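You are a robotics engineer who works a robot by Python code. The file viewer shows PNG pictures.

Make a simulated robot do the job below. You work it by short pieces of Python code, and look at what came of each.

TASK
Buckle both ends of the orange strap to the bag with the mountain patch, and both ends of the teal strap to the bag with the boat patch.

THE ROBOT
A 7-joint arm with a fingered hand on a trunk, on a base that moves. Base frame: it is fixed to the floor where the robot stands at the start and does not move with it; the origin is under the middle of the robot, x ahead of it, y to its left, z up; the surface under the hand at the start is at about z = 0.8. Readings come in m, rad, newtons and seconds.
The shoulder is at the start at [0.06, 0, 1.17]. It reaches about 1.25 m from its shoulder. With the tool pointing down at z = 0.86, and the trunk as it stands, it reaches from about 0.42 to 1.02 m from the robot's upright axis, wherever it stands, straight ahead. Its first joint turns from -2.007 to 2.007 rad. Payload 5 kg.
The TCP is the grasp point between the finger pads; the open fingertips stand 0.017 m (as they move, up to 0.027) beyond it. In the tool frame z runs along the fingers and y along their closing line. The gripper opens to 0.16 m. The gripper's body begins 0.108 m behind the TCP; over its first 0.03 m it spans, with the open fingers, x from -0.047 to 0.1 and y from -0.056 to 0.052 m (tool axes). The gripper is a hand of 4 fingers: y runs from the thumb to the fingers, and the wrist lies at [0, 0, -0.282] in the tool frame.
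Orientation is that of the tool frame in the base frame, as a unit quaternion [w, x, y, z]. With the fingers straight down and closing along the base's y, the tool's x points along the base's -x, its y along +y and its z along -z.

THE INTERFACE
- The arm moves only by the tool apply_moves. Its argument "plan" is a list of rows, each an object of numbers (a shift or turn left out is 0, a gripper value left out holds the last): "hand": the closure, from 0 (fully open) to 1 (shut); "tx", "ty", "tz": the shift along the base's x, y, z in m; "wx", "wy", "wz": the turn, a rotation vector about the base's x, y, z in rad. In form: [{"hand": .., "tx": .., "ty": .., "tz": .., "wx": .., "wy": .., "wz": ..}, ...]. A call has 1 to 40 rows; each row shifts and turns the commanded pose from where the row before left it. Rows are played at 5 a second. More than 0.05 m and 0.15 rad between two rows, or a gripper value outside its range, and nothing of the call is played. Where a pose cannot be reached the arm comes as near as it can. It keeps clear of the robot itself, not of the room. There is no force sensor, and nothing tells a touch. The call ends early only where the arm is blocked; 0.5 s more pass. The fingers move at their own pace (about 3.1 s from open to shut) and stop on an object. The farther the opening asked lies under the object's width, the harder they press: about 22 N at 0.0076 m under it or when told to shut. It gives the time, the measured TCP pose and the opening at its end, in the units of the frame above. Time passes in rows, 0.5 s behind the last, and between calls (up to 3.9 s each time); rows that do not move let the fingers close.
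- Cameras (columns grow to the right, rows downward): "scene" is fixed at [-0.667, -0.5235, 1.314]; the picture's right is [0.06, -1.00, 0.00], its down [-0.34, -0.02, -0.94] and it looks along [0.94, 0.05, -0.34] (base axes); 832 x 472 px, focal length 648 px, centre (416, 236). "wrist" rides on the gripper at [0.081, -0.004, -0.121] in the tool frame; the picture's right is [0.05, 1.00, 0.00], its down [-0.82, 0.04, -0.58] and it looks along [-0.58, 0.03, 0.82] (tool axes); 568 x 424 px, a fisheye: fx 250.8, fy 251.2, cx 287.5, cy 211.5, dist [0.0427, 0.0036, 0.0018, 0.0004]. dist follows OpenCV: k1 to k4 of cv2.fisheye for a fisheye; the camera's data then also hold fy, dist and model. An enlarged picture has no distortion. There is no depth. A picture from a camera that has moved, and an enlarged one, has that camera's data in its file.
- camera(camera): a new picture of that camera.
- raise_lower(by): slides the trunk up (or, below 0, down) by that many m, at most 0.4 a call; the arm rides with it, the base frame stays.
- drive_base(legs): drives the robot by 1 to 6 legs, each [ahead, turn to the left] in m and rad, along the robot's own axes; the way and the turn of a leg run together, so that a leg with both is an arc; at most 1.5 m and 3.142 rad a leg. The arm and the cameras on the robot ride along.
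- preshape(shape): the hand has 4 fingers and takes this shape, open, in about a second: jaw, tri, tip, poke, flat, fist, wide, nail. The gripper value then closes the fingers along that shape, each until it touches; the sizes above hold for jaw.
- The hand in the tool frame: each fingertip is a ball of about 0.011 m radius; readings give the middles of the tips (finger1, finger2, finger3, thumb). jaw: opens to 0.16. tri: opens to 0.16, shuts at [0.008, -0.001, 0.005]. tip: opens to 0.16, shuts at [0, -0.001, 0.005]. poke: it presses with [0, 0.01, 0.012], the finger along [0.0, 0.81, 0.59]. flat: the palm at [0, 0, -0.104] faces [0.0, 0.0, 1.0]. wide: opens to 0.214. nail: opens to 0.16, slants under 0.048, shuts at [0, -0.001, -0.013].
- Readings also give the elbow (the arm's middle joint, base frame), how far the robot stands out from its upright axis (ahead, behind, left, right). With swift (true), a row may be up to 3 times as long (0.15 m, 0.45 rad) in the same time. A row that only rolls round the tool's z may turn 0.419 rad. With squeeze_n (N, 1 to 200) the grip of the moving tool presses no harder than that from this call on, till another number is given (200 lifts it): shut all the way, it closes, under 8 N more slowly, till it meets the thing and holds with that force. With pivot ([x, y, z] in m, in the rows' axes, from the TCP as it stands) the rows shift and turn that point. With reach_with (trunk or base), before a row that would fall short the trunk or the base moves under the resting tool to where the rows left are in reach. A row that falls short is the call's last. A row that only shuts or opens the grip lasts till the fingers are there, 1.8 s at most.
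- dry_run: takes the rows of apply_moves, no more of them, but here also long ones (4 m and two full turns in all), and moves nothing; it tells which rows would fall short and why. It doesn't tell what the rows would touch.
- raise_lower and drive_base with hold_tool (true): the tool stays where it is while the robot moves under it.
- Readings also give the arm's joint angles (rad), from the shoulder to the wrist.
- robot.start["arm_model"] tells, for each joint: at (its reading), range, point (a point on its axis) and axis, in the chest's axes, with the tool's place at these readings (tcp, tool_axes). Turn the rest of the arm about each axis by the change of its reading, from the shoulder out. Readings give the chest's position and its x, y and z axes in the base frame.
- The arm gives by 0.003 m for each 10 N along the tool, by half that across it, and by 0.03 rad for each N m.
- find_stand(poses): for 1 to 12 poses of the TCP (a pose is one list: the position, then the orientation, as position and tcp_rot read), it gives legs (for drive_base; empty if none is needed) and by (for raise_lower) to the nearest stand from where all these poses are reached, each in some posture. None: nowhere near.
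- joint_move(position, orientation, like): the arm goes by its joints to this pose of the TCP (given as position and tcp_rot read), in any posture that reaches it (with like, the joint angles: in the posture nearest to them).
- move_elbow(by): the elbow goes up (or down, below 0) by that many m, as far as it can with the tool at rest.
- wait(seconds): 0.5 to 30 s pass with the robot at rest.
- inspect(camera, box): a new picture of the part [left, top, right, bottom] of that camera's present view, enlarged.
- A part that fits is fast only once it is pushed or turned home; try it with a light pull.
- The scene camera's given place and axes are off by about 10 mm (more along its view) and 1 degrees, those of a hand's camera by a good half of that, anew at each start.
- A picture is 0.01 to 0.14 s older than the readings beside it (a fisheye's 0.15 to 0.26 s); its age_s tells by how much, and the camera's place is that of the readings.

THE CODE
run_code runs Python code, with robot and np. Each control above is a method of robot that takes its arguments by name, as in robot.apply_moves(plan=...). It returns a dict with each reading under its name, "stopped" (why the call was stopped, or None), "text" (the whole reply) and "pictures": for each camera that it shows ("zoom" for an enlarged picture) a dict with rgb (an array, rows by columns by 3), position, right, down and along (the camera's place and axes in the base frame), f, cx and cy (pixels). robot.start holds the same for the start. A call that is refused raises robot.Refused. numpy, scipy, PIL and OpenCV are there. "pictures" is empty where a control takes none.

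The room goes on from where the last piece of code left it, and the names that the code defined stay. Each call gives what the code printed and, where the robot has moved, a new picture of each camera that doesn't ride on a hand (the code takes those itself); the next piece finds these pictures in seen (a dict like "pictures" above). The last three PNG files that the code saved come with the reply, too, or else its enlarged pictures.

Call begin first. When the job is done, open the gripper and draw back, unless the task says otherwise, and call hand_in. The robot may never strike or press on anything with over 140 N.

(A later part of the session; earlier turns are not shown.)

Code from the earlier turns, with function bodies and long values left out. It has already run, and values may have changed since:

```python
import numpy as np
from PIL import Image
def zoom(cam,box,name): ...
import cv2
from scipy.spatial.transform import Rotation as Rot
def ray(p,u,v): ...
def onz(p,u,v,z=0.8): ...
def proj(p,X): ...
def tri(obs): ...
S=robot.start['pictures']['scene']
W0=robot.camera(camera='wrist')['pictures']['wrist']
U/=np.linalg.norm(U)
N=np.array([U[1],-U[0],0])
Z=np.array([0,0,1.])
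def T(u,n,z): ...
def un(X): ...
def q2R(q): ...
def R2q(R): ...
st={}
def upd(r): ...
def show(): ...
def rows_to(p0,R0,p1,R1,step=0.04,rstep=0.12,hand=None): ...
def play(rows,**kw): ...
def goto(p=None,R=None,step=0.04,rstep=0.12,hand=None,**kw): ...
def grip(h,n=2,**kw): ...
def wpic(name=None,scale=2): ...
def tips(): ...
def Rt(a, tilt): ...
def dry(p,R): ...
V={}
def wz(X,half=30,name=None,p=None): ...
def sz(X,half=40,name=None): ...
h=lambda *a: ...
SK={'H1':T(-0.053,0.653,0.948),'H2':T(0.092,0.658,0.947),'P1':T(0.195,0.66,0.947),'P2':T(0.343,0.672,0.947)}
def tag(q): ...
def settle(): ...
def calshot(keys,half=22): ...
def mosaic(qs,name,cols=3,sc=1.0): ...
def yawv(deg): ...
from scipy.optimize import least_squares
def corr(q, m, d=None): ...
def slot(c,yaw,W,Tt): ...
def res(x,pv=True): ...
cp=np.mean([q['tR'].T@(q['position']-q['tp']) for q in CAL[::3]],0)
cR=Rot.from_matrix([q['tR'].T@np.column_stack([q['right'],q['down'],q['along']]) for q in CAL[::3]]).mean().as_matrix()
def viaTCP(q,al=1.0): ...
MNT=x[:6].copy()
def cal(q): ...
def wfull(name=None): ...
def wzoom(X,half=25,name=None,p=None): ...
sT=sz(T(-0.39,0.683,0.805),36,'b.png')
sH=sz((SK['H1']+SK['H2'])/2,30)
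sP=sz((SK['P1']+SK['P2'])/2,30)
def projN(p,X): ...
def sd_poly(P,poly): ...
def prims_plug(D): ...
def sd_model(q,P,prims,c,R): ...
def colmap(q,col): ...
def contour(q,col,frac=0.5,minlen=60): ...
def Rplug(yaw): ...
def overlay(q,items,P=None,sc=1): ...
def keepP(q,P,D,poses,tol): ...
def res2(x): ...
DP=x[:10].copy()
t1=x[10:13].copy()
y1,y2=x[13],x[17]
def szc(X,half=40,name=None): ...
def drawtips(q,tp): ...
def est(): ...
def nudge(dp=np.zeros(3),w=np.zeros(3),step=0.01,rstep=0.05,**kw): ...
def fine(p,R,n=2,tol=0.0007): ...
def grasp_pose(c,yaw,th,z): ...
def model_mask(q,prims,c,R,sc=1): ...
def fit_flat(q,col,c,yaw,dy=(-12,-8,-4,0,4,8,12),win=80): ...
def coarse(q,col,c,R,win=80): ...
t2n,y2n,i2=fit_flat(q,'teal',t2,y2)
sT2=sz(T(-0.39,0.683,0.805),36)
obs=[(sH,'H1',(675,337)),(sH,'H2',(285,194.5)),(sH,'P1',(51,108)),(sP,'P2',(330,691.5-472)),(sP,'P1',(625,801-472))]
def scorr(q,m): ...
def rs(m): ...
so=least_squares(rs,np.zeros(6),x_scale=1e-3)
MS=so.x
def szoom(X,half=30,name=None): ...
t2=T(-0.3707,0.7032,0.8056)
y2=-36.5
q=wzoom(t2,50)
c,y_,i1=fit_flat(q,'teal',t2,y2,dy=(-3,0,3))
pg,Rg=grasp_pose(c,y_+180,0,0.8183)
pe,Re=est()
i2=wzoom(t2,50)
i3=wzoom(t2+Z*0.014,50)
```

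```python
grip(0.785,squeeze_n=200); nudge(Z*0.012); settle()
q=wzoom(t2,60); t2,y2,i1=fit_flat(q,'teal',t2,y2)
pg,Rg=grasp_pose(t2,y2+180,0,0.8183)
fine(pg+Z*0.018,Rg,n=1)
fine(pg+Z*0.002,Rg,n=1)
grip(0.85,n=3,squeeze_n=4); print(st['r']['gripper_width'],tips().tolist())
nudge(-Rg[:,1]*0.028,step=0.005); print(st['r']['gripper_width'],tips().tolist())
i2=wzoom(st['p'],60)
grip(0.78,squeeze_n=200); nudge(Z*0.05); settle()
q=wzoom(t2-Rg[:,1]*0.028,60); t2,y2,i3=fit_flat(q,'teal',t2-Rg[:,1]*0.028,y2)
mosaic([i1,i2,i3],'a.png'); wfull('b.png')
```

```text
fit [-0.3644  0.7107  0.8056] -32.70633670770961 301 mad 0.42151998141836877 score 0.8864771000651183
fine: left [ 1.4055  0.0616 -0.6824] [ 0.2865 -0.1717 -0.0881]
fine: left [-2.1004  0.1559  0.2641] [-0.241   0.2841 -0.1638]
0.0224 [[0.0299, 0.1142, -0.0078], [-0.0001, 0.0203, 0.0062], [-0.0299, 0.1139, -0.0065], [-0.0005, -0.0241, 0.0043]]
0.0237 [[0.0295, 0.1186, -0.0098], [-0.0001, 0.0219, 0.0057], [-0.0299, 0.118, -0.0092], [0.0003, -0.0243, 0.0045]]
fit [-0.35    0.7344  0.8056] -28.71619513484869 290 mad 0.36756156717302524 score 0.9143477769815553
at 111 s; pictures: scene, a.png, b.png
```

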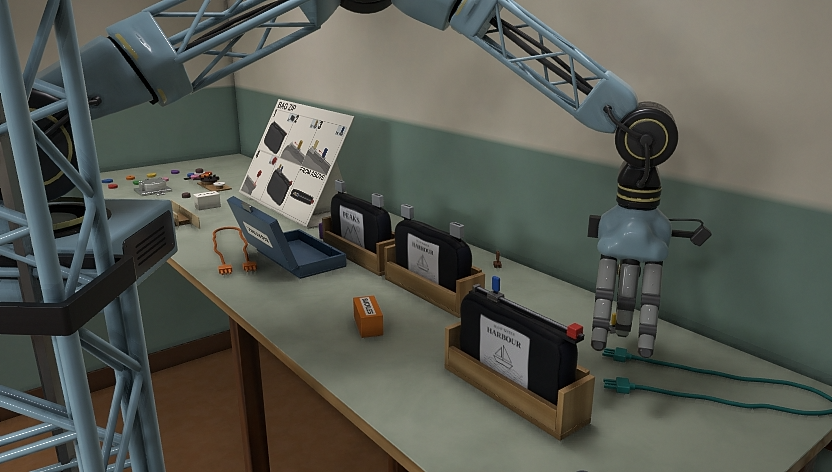

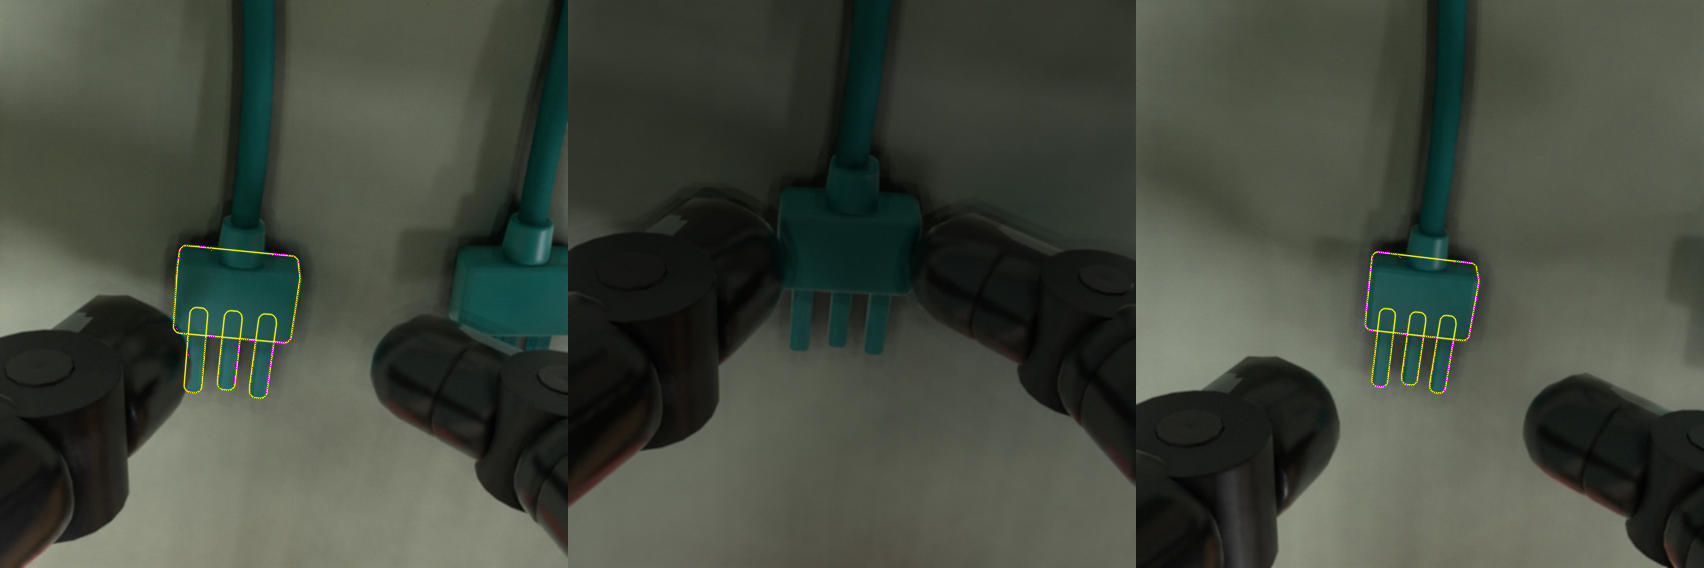

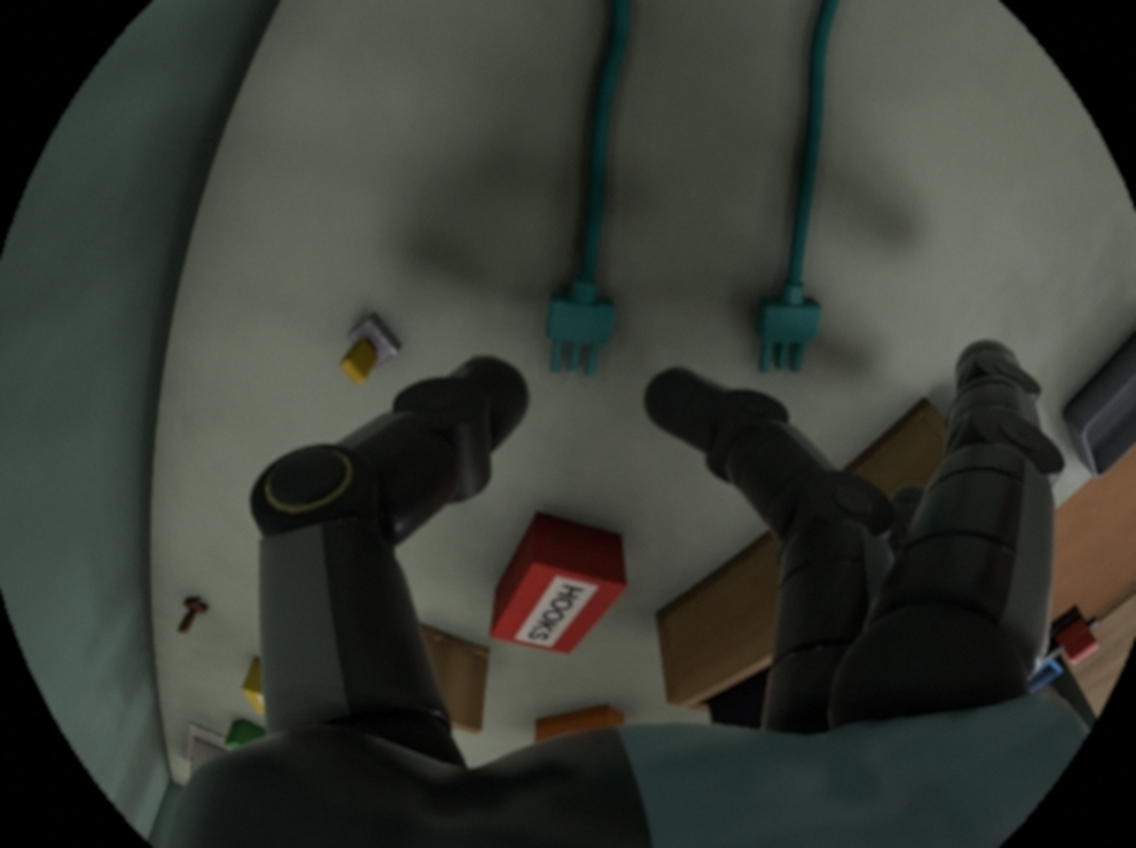

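```python
pg,Rg=grasp_pose(t2,y2+180,0,0.8183)
fine(pg+Z*0.018,Rg,n=1)
fine(pg+Z*0.001,Rg,n=1)
grip(0.86,n=3,squeeze_n=4); print(st['r']['gripper_width'])
d=yawv(y2)*0.052+Rg[:,1]*0.012
nudge(d,step=0.006); print(st['r']['gripper_width'])
grip(0.78,squeeze_n=200); nudge(Z*0.05); nudge(Z*0.05,step=0.03)
upd(robot.preshape(shape='nail')); grip(0.77); settle(); print(st['r']['gripper_width'],tips().tolist())
q=wzoom(t2+d,50); t2,y2,i3=fit_flat(q,'teal',t2+d,y2,win=150)
mosaic([i3],'a.png'); wfull('b.png')
```

```text
fine: left [-2.979   0.3105 -0.5416] [ 0.042  -0.1144 -0.0494]
fine: left [ 1.559  -1.6502  1.1072] [-0.0342 -0.1783 -0.0612]
0.0262
0.0262
0.0374 [[0.0299, 0.1207, -0.0106], [-0.0001, 0.029, -0.0116], [-0.03, 0.1232, -0.0147], [-0.0001, -0.0319, -0.0139]]
fit [-0.3116  0.6969  0.8056] -29.770867810376142 305 mad 0.35678634980184043 score 0.9161416274736002
at 125 s; pictures: scene, a.png, b.png
```

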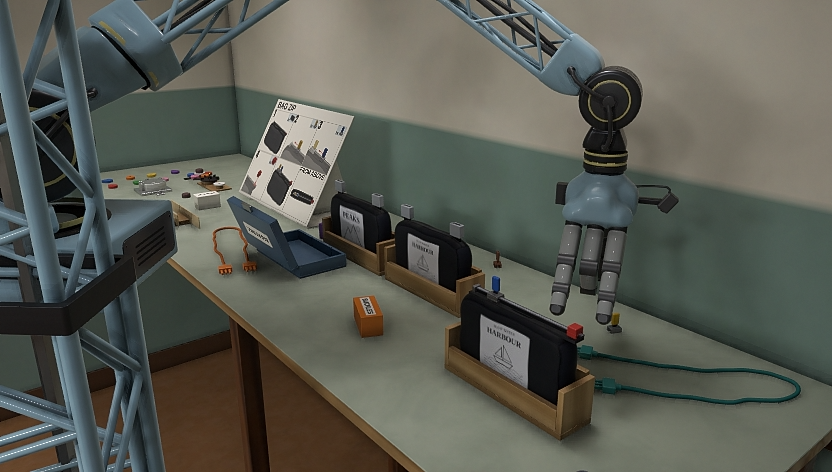

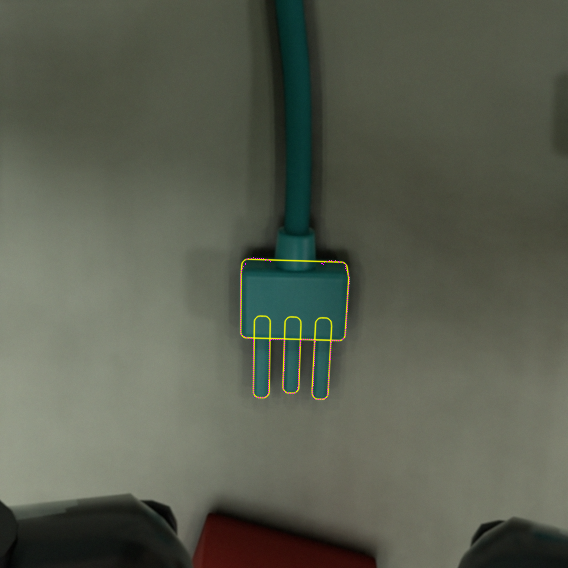

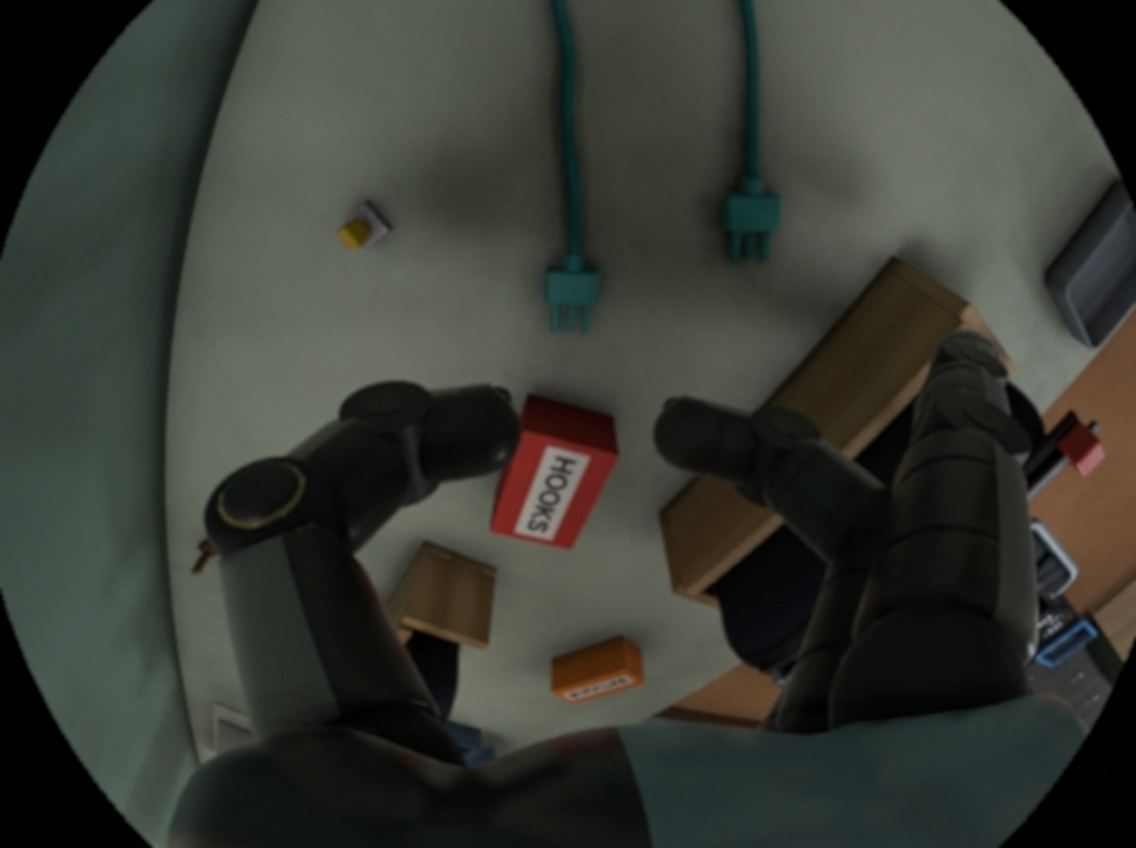

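```python
p=wfull()
for n,uv,z in[('cr1',(895,258),0.8),('cr2',(660,515),0.8),('t1',(753,213),0.808),('hk1',(532,398),0.8),('hk2',(612,416),0.8),('slider',(372,223),0.806)]: print(n,un(onz(p,uv[0]/2,uv[1]/2,z)))
def fit_quiet(*a,**k):
    import io,contextlib
    with contextlib.redirect_stdout(io.StringIO()): return fit_flat(*a,**k)
pg,Rg=grasp_pose(t2,y2+180,0,0.80)
goto(pg+Z*0.05,Rg,step=0.015)
def vis():
    q=wzoom(t2,40); c,y_,_=fit_quiet(q,'teal',t2,y2,dy=(0,),win=40); pe,Re=est()
    return pe,pe-(c-t2)
a0,b0=vis()
for d in[(0,0,0),(2,0,0),(2,0,0),(-2,0,0),(-2,0,0),(0,2,0),(0,2,0),(0,-2,0),(0,-2,0),(0,0,0)]:
    nudge(T(*d)/1000); a,b=vis(); print(d,'read',un(a-a0)*1000,'vision',un(b-b0)*1000,st['r']['chest position'])
```

```text
cr1 [-0.4263  0.5564  0.8   ]
cr2 [-0.202   0.5568  0.8   ]
t1 [-0.3919  0.6447  0.808 ]
hk1 [-0.2404  0.68    0.8   ]
hk2 [-0.2539  0.6335  0.8   ]
slider [-0.2917  0.799   0.806 ]
(0, 0, 0) read [-0.2109  0.2124 -0.1859] vision [-2.0816  1.5477 -0.1859] [0.001, -0.0012, 1.1696]
(2, 0, 0) read [ 1.1639  0.8075 -0.0543] vision [-2.0164  1.7708 -0.0543] [0.0011, -0.0011, 1.1696]
(2, 0, 0) read [ 3.4106  0.2573 -1.1991] vision [ 0.3652  2.0809 -1.1991] [0.001, -0.0011, 1.1696]
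(-2, 0, 0) read [1.6194 0.0787 0.2957] vision [1.396  2.0199 0.2957] [0.0009, -0.0013, 1.1696]
(-2, 0, 0) read [-0.248   0.8233  0.3168] vision [-1.3893  2.8245  0.3168] [0.001, -0.0011, 1.1696]
(0, 2, 0) read [0.8316 2.4988 1.0816] vision [-2.441   4.2908  1.0816] [0.0009, -0.0011, 1.1696]
(0, 2, 0) read [-0.724   4.3363 -0.2108] vision [-1.5999  4.7236 -0.2108] [0.001, -0.0013, 1.1696]
(0, -2, 0) read [-1.223   3.5824 -0.1246] vision [-1.623   6.3765 -0.1246] [0.0009, -0.0012, 1.1696]
(0, -2, 0) read [-0.5639  1.6688 -0.0203] vision [-2.1791  4.9387 -0.0203] [0.0009, -0.0011, 1.1696]
(0, 0, 0) read [-0.4181  1.6536 -0.1549] vision [-1.8427  3.336  -0.1549] [0.0009, -0.0012, 1.1696]
at 132 s; pictures: scene, 271_zoom.png, 275_zoom.png, 279_zoom.png
```

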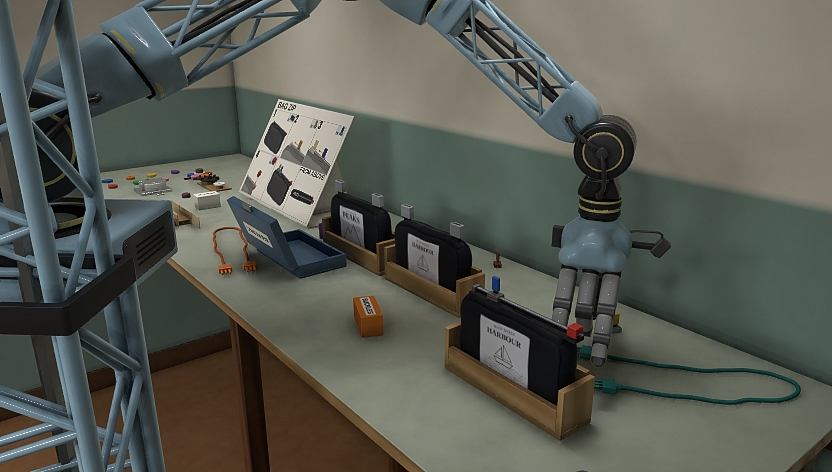

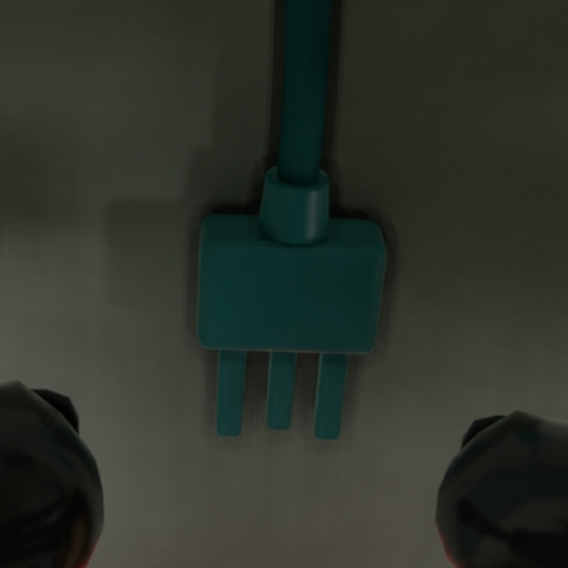

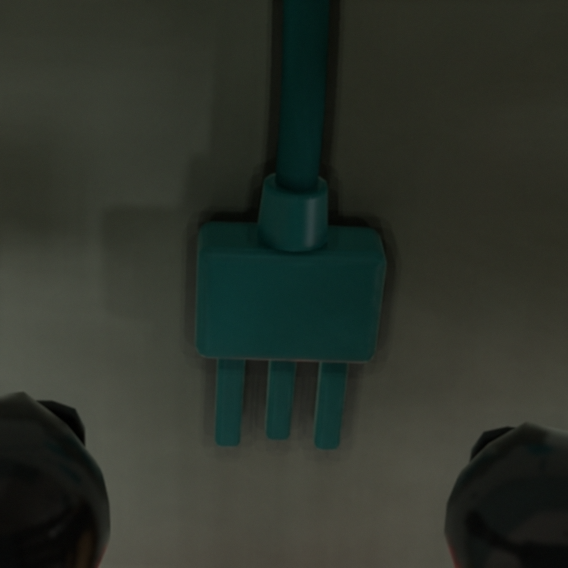

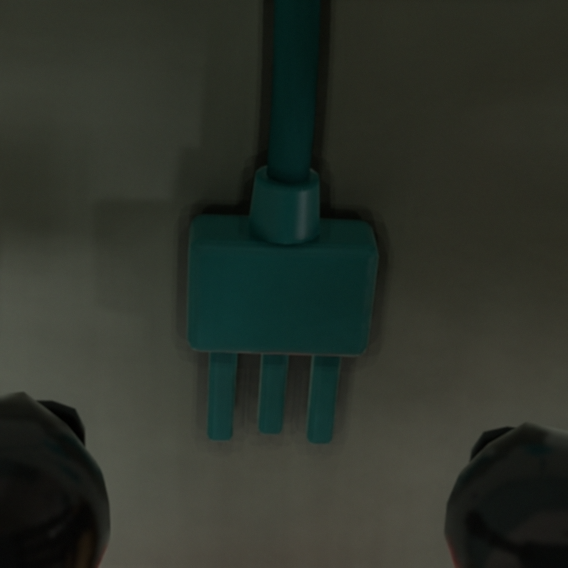

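```python
def fine(p,R,n=2,tol=0.0009,quiet=False):
    for i in range(n+1):
        settle(); pe,Re=est(); dp=p-pe; w=Rot.from_matrix(R@Re.T).as_rotvec()
        if (np.linalg.norm(dp)<tol and np.linalg.norm(w)<0.009) or i==n: break
        nudge(dp,w)
    if not quiet: print('fine: left',un(dp)*1000,np.degrees(w))
settle(); q=wzoom(t2,50); t2,y2,i1=fit_flat(q,'teal',t2,y2,dy=(-3,0,3))
pg,Rg=grasp_pose(t2,y2+180,0,0.7987)
fine(pg+Z*0.018,Rg,n=2)
nudge(-Z*0.014,step=0.005); fine(pg+Z*0.004,Rg,n=1)
nudge(-Z*0.0055,step=0.003); settle()
pe,Re=est(); print(un(pe-pg)*1000,tips().tolist())
i1=wzoom(t2,55)
grip(1.0,n=2,squeeze_n=5); settle(); print(st['r']['gripper_width'],tips().tolist()); pe,Re=est(); print(un(pe-pg)*1000)
i2=wzoom(t2,55)
nudge(Z*0.024,step=0.008); settle(); print(st['r']['gripper_width'],tips().tolist())
i3=wzoom(t2+Z*0.022,55); mosaic([i1,i2,i3],'a.png'); szoom(t2+Z*0.02,30,'b.png')
```

```text
fit [-0.3122  0.6977  0.8056] -29.852281237120668 389 mad 0.5362027285255504 score 0.9167352396626208
fine: left [-0.4494 -0.4974  0.1577] [ 0.3424 -0.2171 -0.4202]
fine: left [0.7672 0.5185 0.7131] [-0.0721  0.1468  0.2855]
[-0.5333 -0.6752 -0.0133] [[0.0297, 0.1235, -0.0152], [-0.0001, 0.029, -0.0116], [-0.03, 0.1232, -0.0151], [-0.0001, -0.0319, -0.0139]]
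0.0229 [[0.0299, 0.1185, -0.0093], [0.0003, 0.02, -0.0123], [-0.0306, 0.1164, -0.0087], [0.001, -0.0256, -0.0141]]
[-0.2563 -1.2483  0.7569]
0.0223 [[0.0304, 0.11, -0.0023], [-0.0002, 0.0206, -0.0114], [-0.0292, 0.1098, -0.0034], [0.0001, -0.0254, -0.0144]]
at 142 s; pictures: scene, a.png, b.png
```

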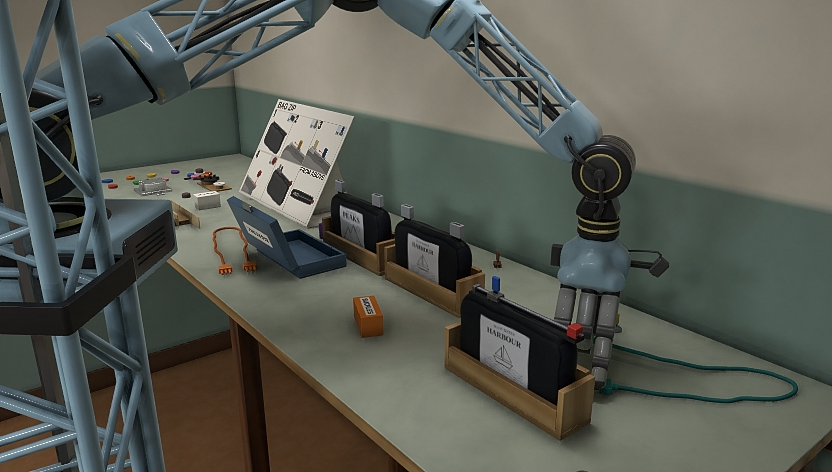

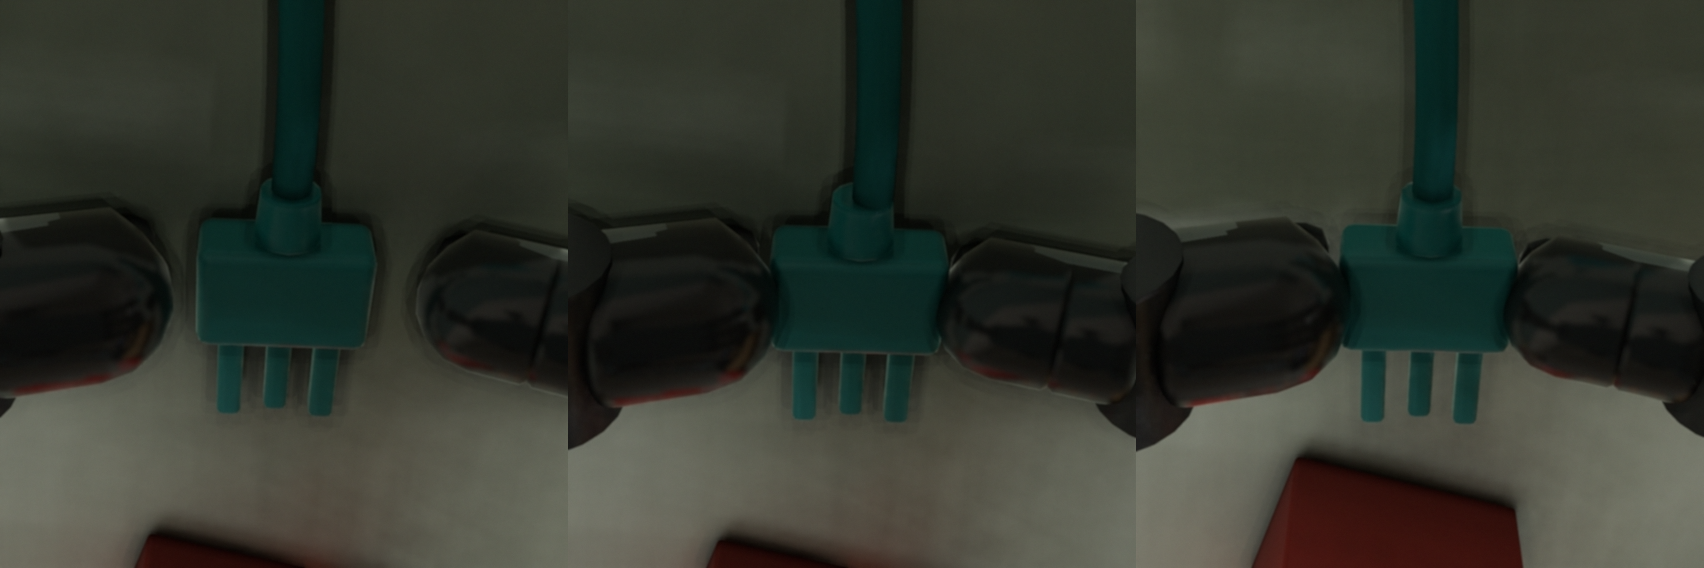

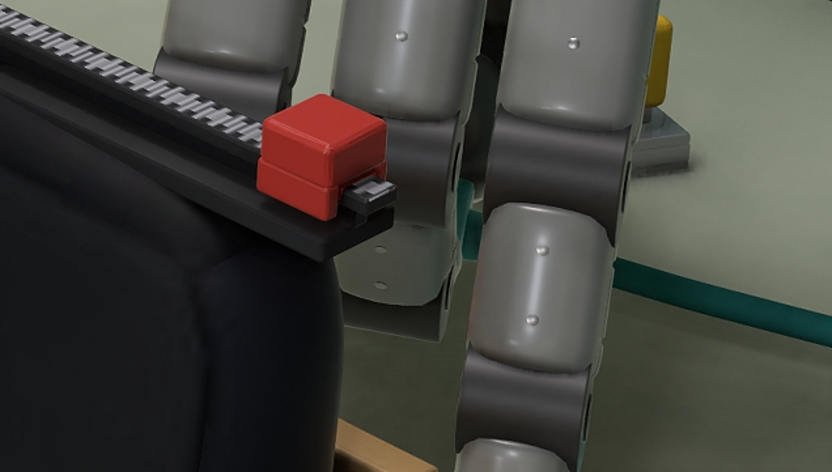

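```python
CT_R=Rot.from_rotvec(MNT[3:]).as_matrix()@cR; CT_p=cp+MNT[:3]
def toolcam(q):
    o=dict(q); o['position']=CT_p; o['right'],o['down'],o['along']=CT_R[:,0],CT_R[:,1],CT_R[:,2]; return o
def handzoom(X=(0,-0.002,-0.007),half=42):
    p=toolcam(wpic()); return toolcam(tag(wz(np.array(X),half,p=p)))
def fit6(qs,col,c,R,tols=(10,5,3),prior=(0.003,0.15),D=None,docoarse=True,verbose=True):
    D=DP if D is None else D
    if docoarse:
        q=qs[0]; d,s=coarse(q,col,c,R,40); uv,dep=projN(q,c); c=c+(q['right']*d[0]+q['down']*d[1])*dep[0]/q['f']
    Ps=[contour(q,col) for q in qs]; x=np.zeros(6); pr=prims_plug(D)
    pose=lambda x:(c+x[:3],R@Rot.from_rotvec(x[3:]).as_matrix())
    for tol in tols:
        Ks=[keepP(q,P,D,[pose(x)],tol) for q,P in zip(qs,Ps)]
        f=lambda x: np.r_[np.concatenate([sd_model(q,K,pr,*pose(x)) for q,K in zip(qs,Ks)]),x[:3]/prior[0],x[3:]/prior[1]]
        so=least_squares(f,x,x_scale=[1e-3]*3+[0.02]*3,loss='cauchy',f_scale=1,max_nfev=30); x=so.x
    c2,R2=pose(x)
    if verbose: print('fit6 n',[len(K) for K in Ks],'mad %.2f'%np.median(np.abs(so.fun)))
    return c2,R2,[overlay(q,[(pr,c2,R2)],K) for q,K in zip(qs,Ks)]
RH0=np.column_stack([[-1,0,0],[0,1,0],[0,0,-1.]])   # plug axes in tool frame, camera on the cord side
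hc,hR=np.array([0,-0.003,-0.006]),RH0.copy()
def inhand(col='teal',R0_=None):
    global hc,hR
    q=handzoom(); hc,hR,ims=fit6([q],col,hc,hR)
    print('in hand',hc*1000,'rot',np.degrees(Rot.from_matrix(hR@RH0.T).as_rotvec()),'w',st['r']['gripper_width'],tips()[[1,3,0]].tolist())
    return ims[0]
i1=inhand()
nudge(-Z*0.008); grip(1.0,n=3,squeeze_n=9); settle(); i2=inhand()
grip(1.0,n=3,squeeze_n=13); settle(); i3=inhand()
mosaic([i1,i2,i3],'a.png')
```

```text
fit6 n [475] mad 0.68
in hand [ 0.4991 -1.1816 -7.0216] rot [-0.1854 -2.373  -0.8828] w 0.0223 [[-0.0002, 0.0206, -0.0114], [0.0001, -0.0254, -0.0144], [0.0304, 0.11, -0.0023]]
fit6 n [474] mad 0.70
in hand [ 0.4824 -1.2967 -6.8914] rot [-0.2933 -2.2273 -0.735 ] w 0.0219 [[0.0003, 0.0212, -0.012], [0.0001, -0.0254, -0.0144], [0.0301, 0.1047, -0.0002]]
fit6 n [464] mad 0.73
in hand [ 0.5572 -1.3704 -7.3499] rot [-1.5029 -2.2273 -0.7282] w 0.0213 [[-0.0003, 0.0204, -0.0117], [0.0, -0.0257, -0.0138], [0.0298, 0.0962, 0.0041]]
at 147 s; pictures: scene, a.png
```

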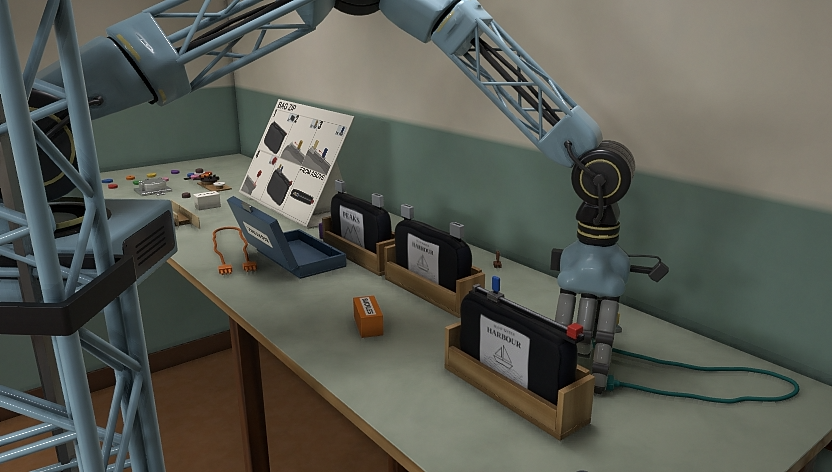

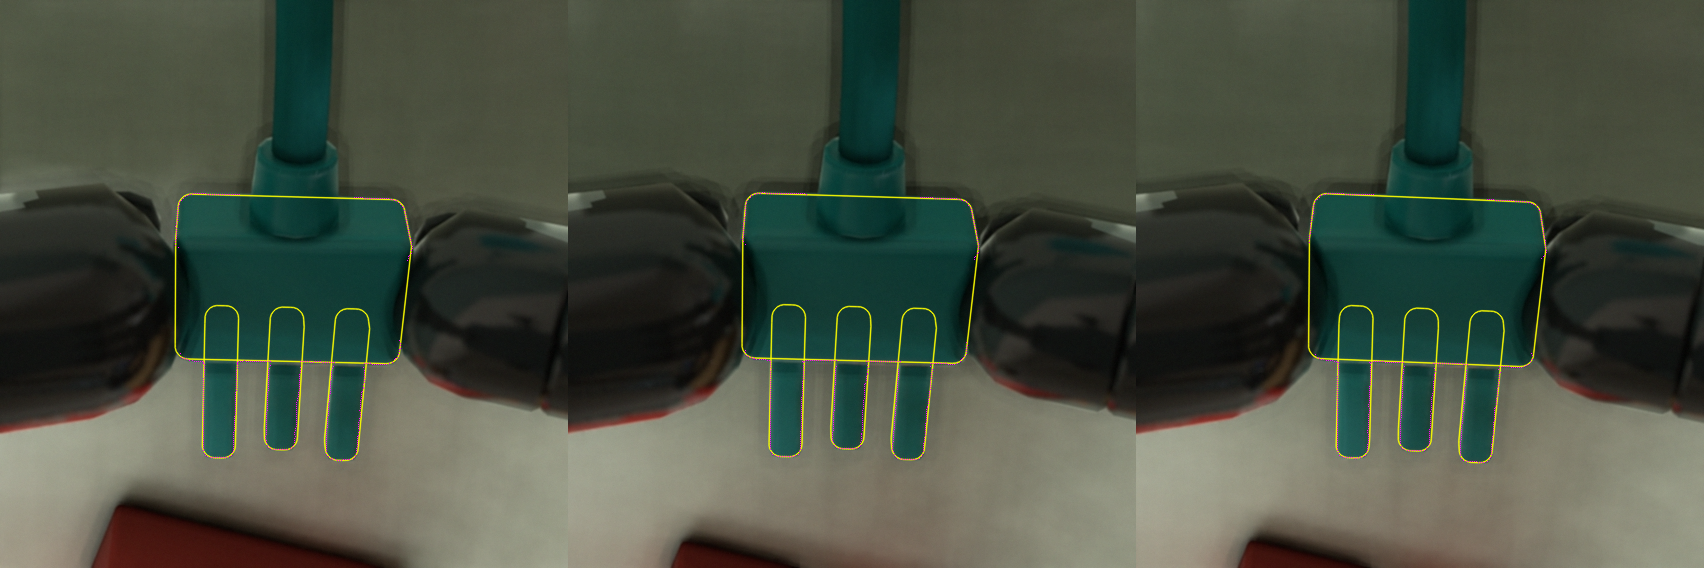

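```python
nudge(Z*0.04,step=0.01)
goto(T(-0.37,0.72,0.97),None,step=0.02); settle(); i1=inhand()
szoom(T(-0.42,0.72,0.88),110,'b.png')
goto(T(-0.42,0.72,1.12),None,step=0.02); settle(); i2=inhand()
mosaic([i1,i2],'a.png'); wfull('c.png')
```

```text
fit6 n [408] mad 0.58
in hand [-0.5504 -1.341  -6.8092] rot [-0.4511 -8.2227 -1.4358] w 0.0214 [[-0.0003, 0.0204, -0.0117], [0.0, -0.0257, -0.0138], [0.0301, 0.0951, 0.0041]]
fit6 n [521] mad 0.71
in hand [-3.5604 -1.326  -5.1625] rot [ -2.7962 -31.513   -1.7886] w 0.0211 [[-0.0003, 0.0204, -0.0117], [0.0, -0.0257, -0.0138], [0.0301, 0.0951, 0.0041]]
at 156 s; pictures: scene, b.png, a.png, c.png
```

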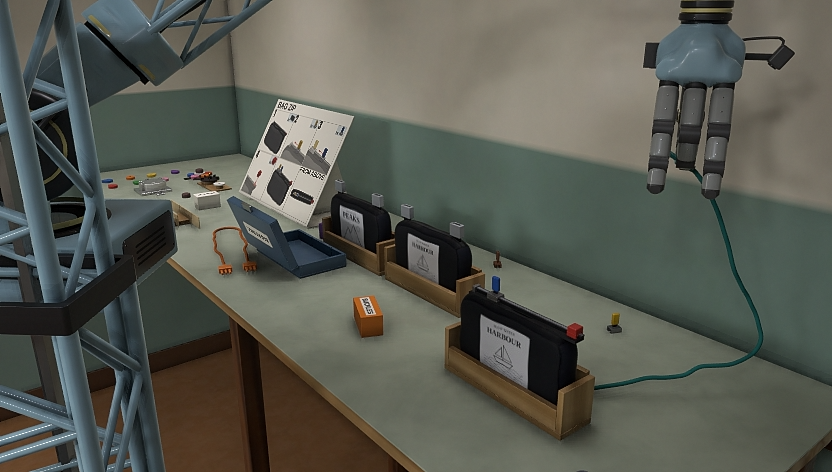

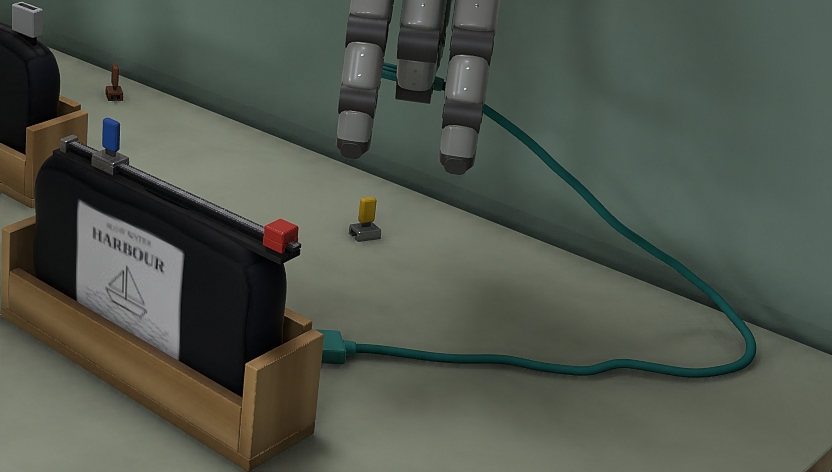

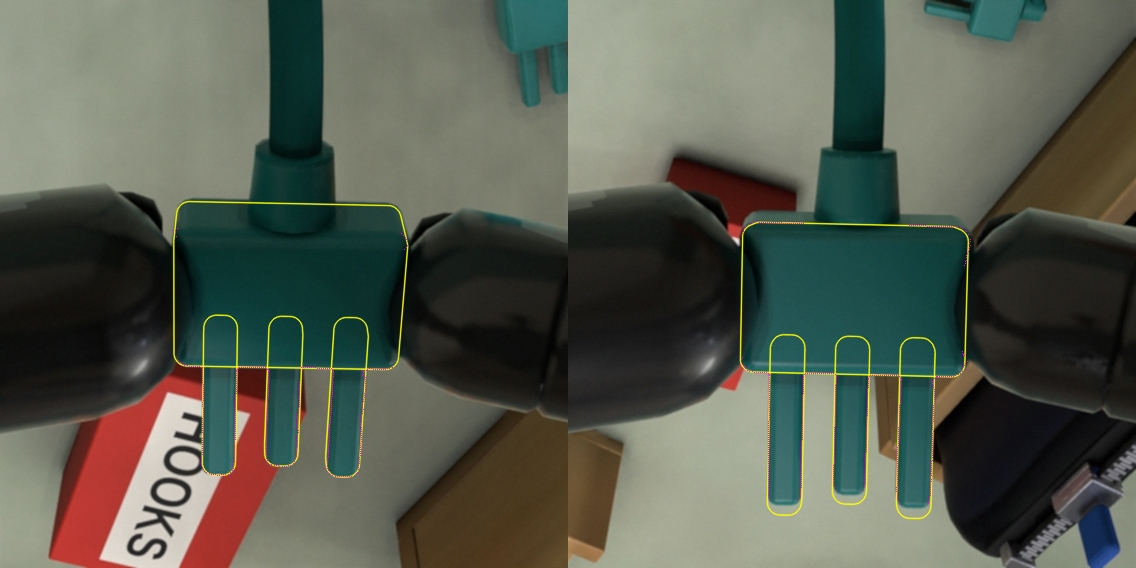

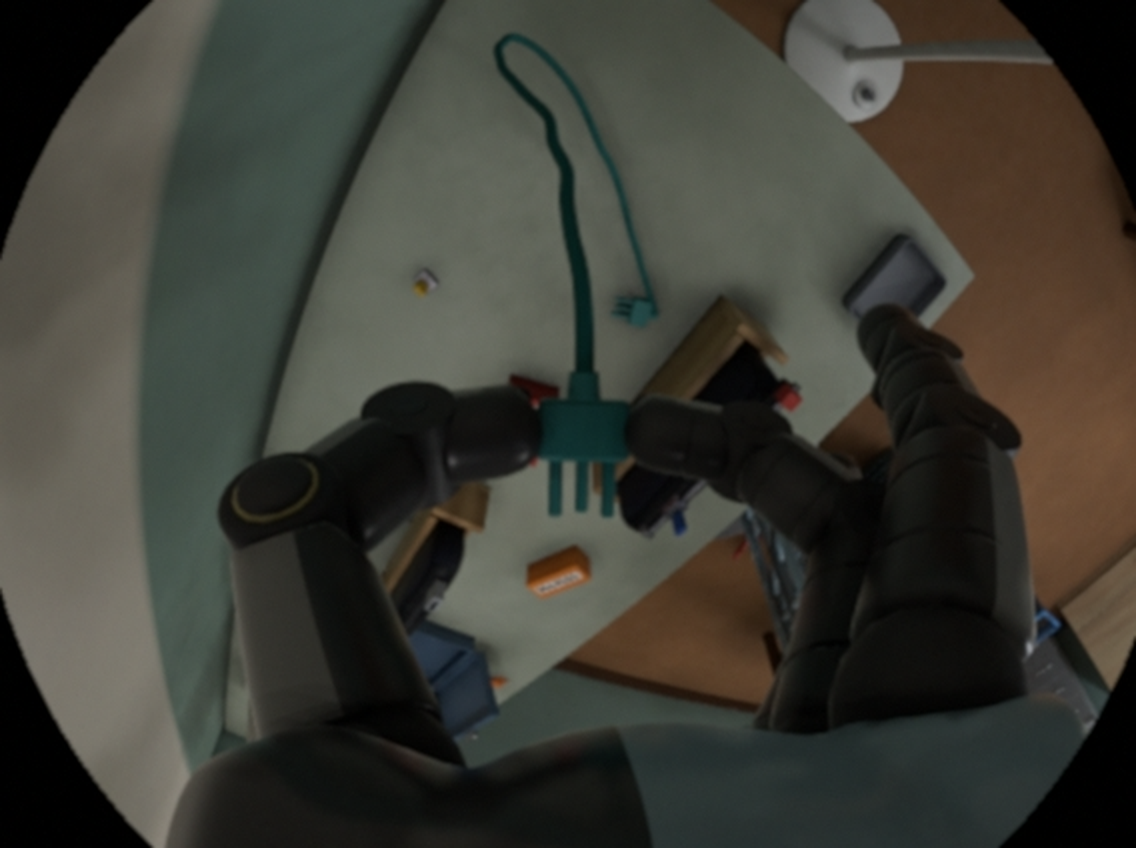

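```python
p=wfull(); X=onz(p,636/2,311/2,0.806); print(un(X))
i0=wzoom(X,25)
def fit_hand(q,col,angs):
    best=None
    for an in angs:
        R=Rot.from_rotvec([0,np.radians(an),0]).as_matrix()@RH0
        c=np.array([0,-0.0013,-0.012])+Rot.from_rotvec([0,np.radians(an),0]).as_matrix()@np.array([0.0005,0,0.005])
        d,s=coarse(q,col,c,R,25)
        if best is None or s>best[0]: best=(s,c,R,an)
    return best
def inhand(col='teal',angs=range(-50,51,5)):
    global hc,hR
    q=handzoom(); s,c,R,an=fit_hand(q,col,angs); hc,hR,ims=fit6([q],col,c,R,verbose=False)
    print('in hand',hc*1000,'rot',np.degrees(Rot.from_matrix(hR@RH0.T).as_rotvec()),'score %.2f'%s,an,'w',st['r']['gripper_width'],tips()[[1,3,0]].tolist())
    return ims[0]
i1=inhand(); upd(robot.wait(seconds=4)); i2=inhand()
mosaic([i0,i1,i2],'a.png'); szoom(T(-0.42,0.72,0.97),160,'b.png')
```

```text
[-0.3669  0.6188  0.806 ]
in hand [-2.6359 -1.4146 -6.6591] rot [ -2.8908 -29.9367  -2.193 ] score 0.86 -30 w 0.0211 [[-0.0003, 0.0204, -0.0117], [0.0, -0.0257, -0.0138], [0.0301, 0.0951, 0.0041]]
in hand [-2.4264 -1.3215 -7.3799] rot [ -3.245  -30.8396  -1.8562] score 0.85 -30 w 0.0202 [[-0.0003, 0.0204, -0.0117], [0.0, -0.0257, -0.0138], [0.0301, 0.0951, 0.0041]]
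at 160 s; pictures: scene, a.png, b.png
```

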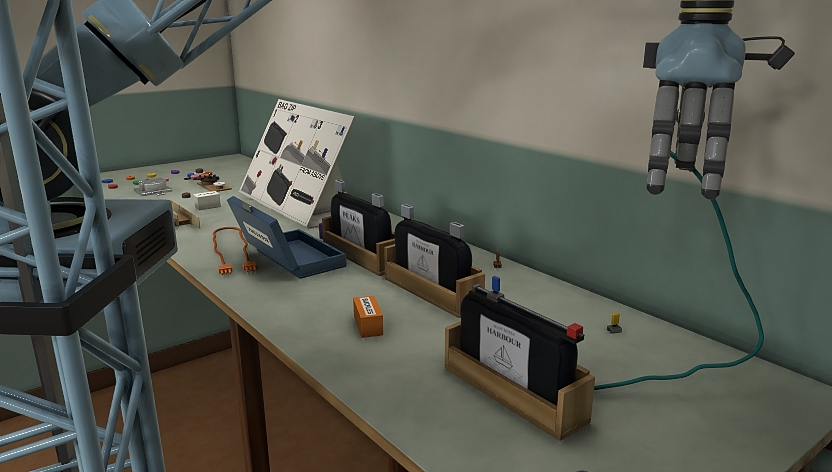

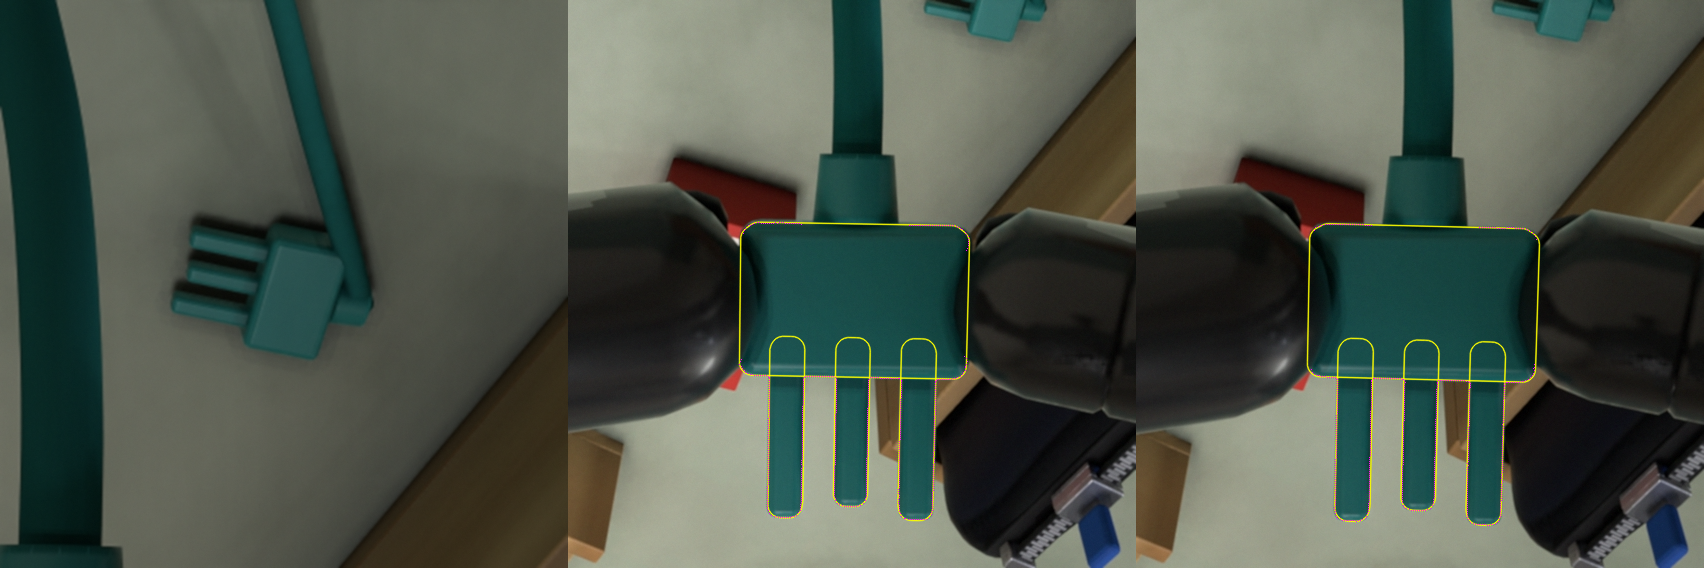

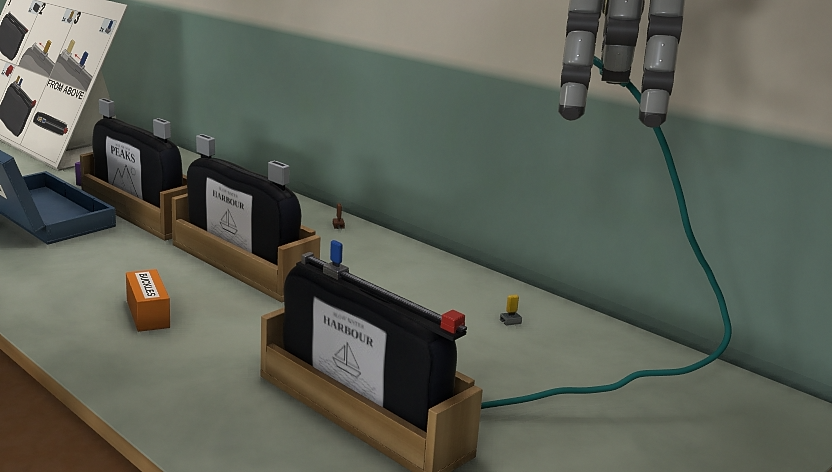

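```python
def camonly(p):
    Rc=np.column_stack([p['right'],p['down'],p['along']]); R=Rc@cR.T
    o=dict(p); o['tR']=R; o['tp']=p['position']-R@cp; return corr(o,MNT)
Sc=scorr(S,MS); W0c=camonly(W0); Va,Vb,Vc=[camonly(V[k]) for k in 'abc']
for n,o in dict(lidA=[(Sc,277.5,221.5),(Vb,482,10),(W0c,424,52)],lidB=[(Sc,234.5,196),(Va,473,24)],trayA=[(Sc,346,255),(Vb,410,112),(Va,273,101),(W0c,292,114)],trayB=[(Vb,502,135),(Va,402,124),(Sc,298,229)],
   buckA=[(Vb,224,17),(Va,89,22)],buckB=[(Vb,278,41),(Va,126,42)],buckC=[(Vb,290,18),(Va,137,20)],hooksA=[(Vb,114,125),(Vc,320,69)],hooksB=[(Vb,162,139),(Vc,377,100)],brown=[(Sc,497,264),(Vb,284,225)]).items():
    X,e=tri(o); print(n,un(X),e)
def Rins(camup,pitch=0):
    z=N*np.cos(np.radians(pitch))-Z*np.sin(np.radians(pitch)); y=-U if camup else U
    return np.column_stack([np.cross(y,z),y,z])
show()
for k,cu in(('H1',1),('H2',1),('P1',0),('P2',0)):
    print(k,robot.find_stand(poses=[list(map(float,SK[k]+Z*0.01+N*0.007))+R2q(Rins(cu,p_)) for p_ in(-5,0,20)])['text'])
dry(SK['H1']+Z*0.05,Rins(1))
```

```text
lidA [0.2373 0.4483 0.9348] [0.0052, 0.004, 0.0046]
lidB [0.4658 0.4643 0.9322] [0.0029, 0.0029]
trayA [0.2398 0.6057 0.8209] [0.0052, 0.0098, 0.0061, 0.0011]
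trayB [0.4542 0.6132 0.8249] [0.0073, 0.0089, 0.0034]
buckA [-0.0661  0.4676  0.8065] [0.0161, 0.0161]
buckB [0.0123 0.5101 0.8171] [0.0098, 0.0098]
buckC [0.0273 0.4752 0.8027] [0.0085, 0.0085]
hooksA [-0.2594  0.6349  0.833 ] [0.0016, 0.0016]
hooksB [-0.17    0.6668  0.8343] [0.0014, 0.0014]
brown [0.037 0.852 0.808] [0.0001, 0.0001]
t 160.4 pos [ 0.1701 -0.8168  1.1194] un [-0.4201  0.7208  1.1194] w 0.0202 q [1.035, 0.881, -0.817, 1.138, 0.616, 1.36, 1.682] elb [0.2398, -0.3656, 1.4641]
H1 legs: []
by: 0.0
H2 legs: []
by: 0.0
P1 legs: []
by: 0.0
P2 legs: []
by: 0.0
every row is in reach
fingertips at the last pose, as now bent (base frame): [[0.335, -0.587, 1.039], [0.38, -0.525, 1.009], [0.336, -0.588, 0.979], [0.412, -0.493, 1.009]]
at 160 s; pictures: scene
```

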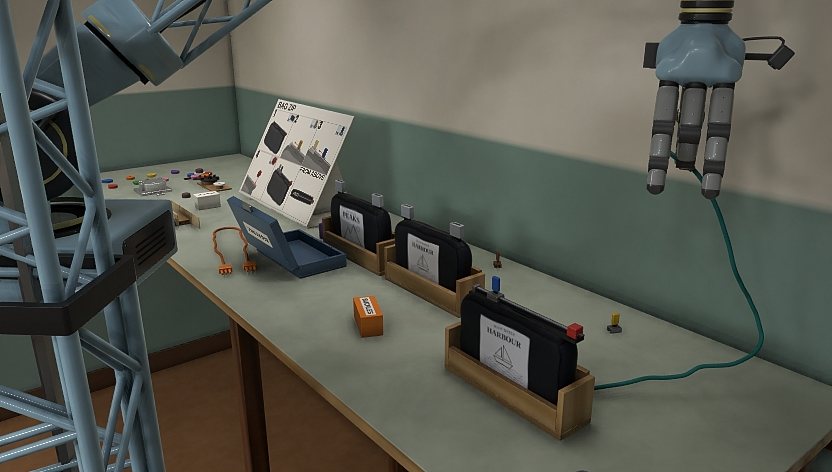

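```python
p=wfull(); print('lamp',un(onz(p,852/2,54/2,0.03)),'tray',un(onz(p,895/2,285/2,0.81)))
def Rlev(roll,pitch=0):
    # hand pointing +n; roll 0: x up (camera up), roll 90: x=-u (y down), roll 180: camera down
    R=Rins(1,0); R=Rot.from_rotvec(N*np.radians(roll)).as_matrix()@R
    return Rot.from_rotvec(U*np.radians(pitch)).as_matrix()@R
print(un(Rlev(90)[:,0]),un(Rlev(0,30)[:,2]))
def dryway(way):
    p0,R0_=st['p'],st['R']; rows=[]
    for p1,R1 in way:
        rows+=rows_to(p0,R0_,p1,R1,5,5); p0,R0_=p1,R1
    print(robot.dry_run(plan=rows)['text'])
```

```text
lamp [-1.0062  0.3139  0.03  ] tray [-0.5478  0.4167  0.81  ]
[-1.  0.  0.] [ 0.     0.866 -0.5  ]
at 160 s; pictures: none, as the robot has not moved
```

```python
way=[(T(-0.40,0.72,1.12),Rt(yawv(180),0)),(T(-0.40,0.72,1.12),Rlev(90,0)),(T(-0.25,0.68,1.15),Rlev(50)),(SK['H1']+Z*0.08,Rlev(0))]
dryway(way)
goto(*way[0],step=0.02,rstep=0.08)
goto(T(-0.40,0.72,1.12),Rlev(90,45),step=0.02,rstep=0.08); settle(); show(); i1=inhand(); szoom(T(-0.42,0.72,0.97),160,'b.png')
goto(T(-0.40,0.72,1.12),Rlev(90,0),step=0.02,rstep=0.08); settle(); show(); i2=inhand()
mosaic([i1,i2],'a.png'); wfull('c.png')
```

```text
every row is in reach
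fingertips at the last pose, as now bent (base frame): [[0.335, -0.587, 1.069], [0.38, -0.525, 1.039], [0.336, -0.588, 1.009], [0.412, -0.493, 1.039]]
goto err [ 0.0023 -0.0007  0.0019] 0.002455432287706759
t 165.4 pos [ 0.1864 -0.8033  1.122 ] un [-0.399   0.7217  1.122 ] w 0.0202 q [1.107, 0.579, -0.639, 1.78, 1.464, 0.812, 1.34] elb [0.1708, -0.2785, 1.5678]
in hand [-2.9088 -1.4611 -6.7735] rot [ -3.2197 -31.5397  -1.7274] score 0.79 -30 w 0.0202 [[-0.0003, 0.0204, -0.0117], [0.0, -0.0257, -0.0138], [0.0301, 0.0951, 0.0041]]
t 169.8 pos [ 0.1828 -0.8025  1.1194] un [-0.4011  0.7187  1.1194] w 0.0201 q [1.37, 0.757, -0.387, 1.984, 2.353, 1.454, 0.49] elb [0.1185, -0.3685, 1.5056]
in hand [-3.6017 -1.3495 -5.875 ] rot [ -3.8026 -31.7364  -1.1489] score 0.69 -30 w 0.0201 [[-0.0003, 0.0204, -0.0117], [-0.0008, -0.0236, -0.014], [0.0301, 0.0951, 0.0041]]
at 172 s; pictures: scene, b.png, a.png, c.png
```

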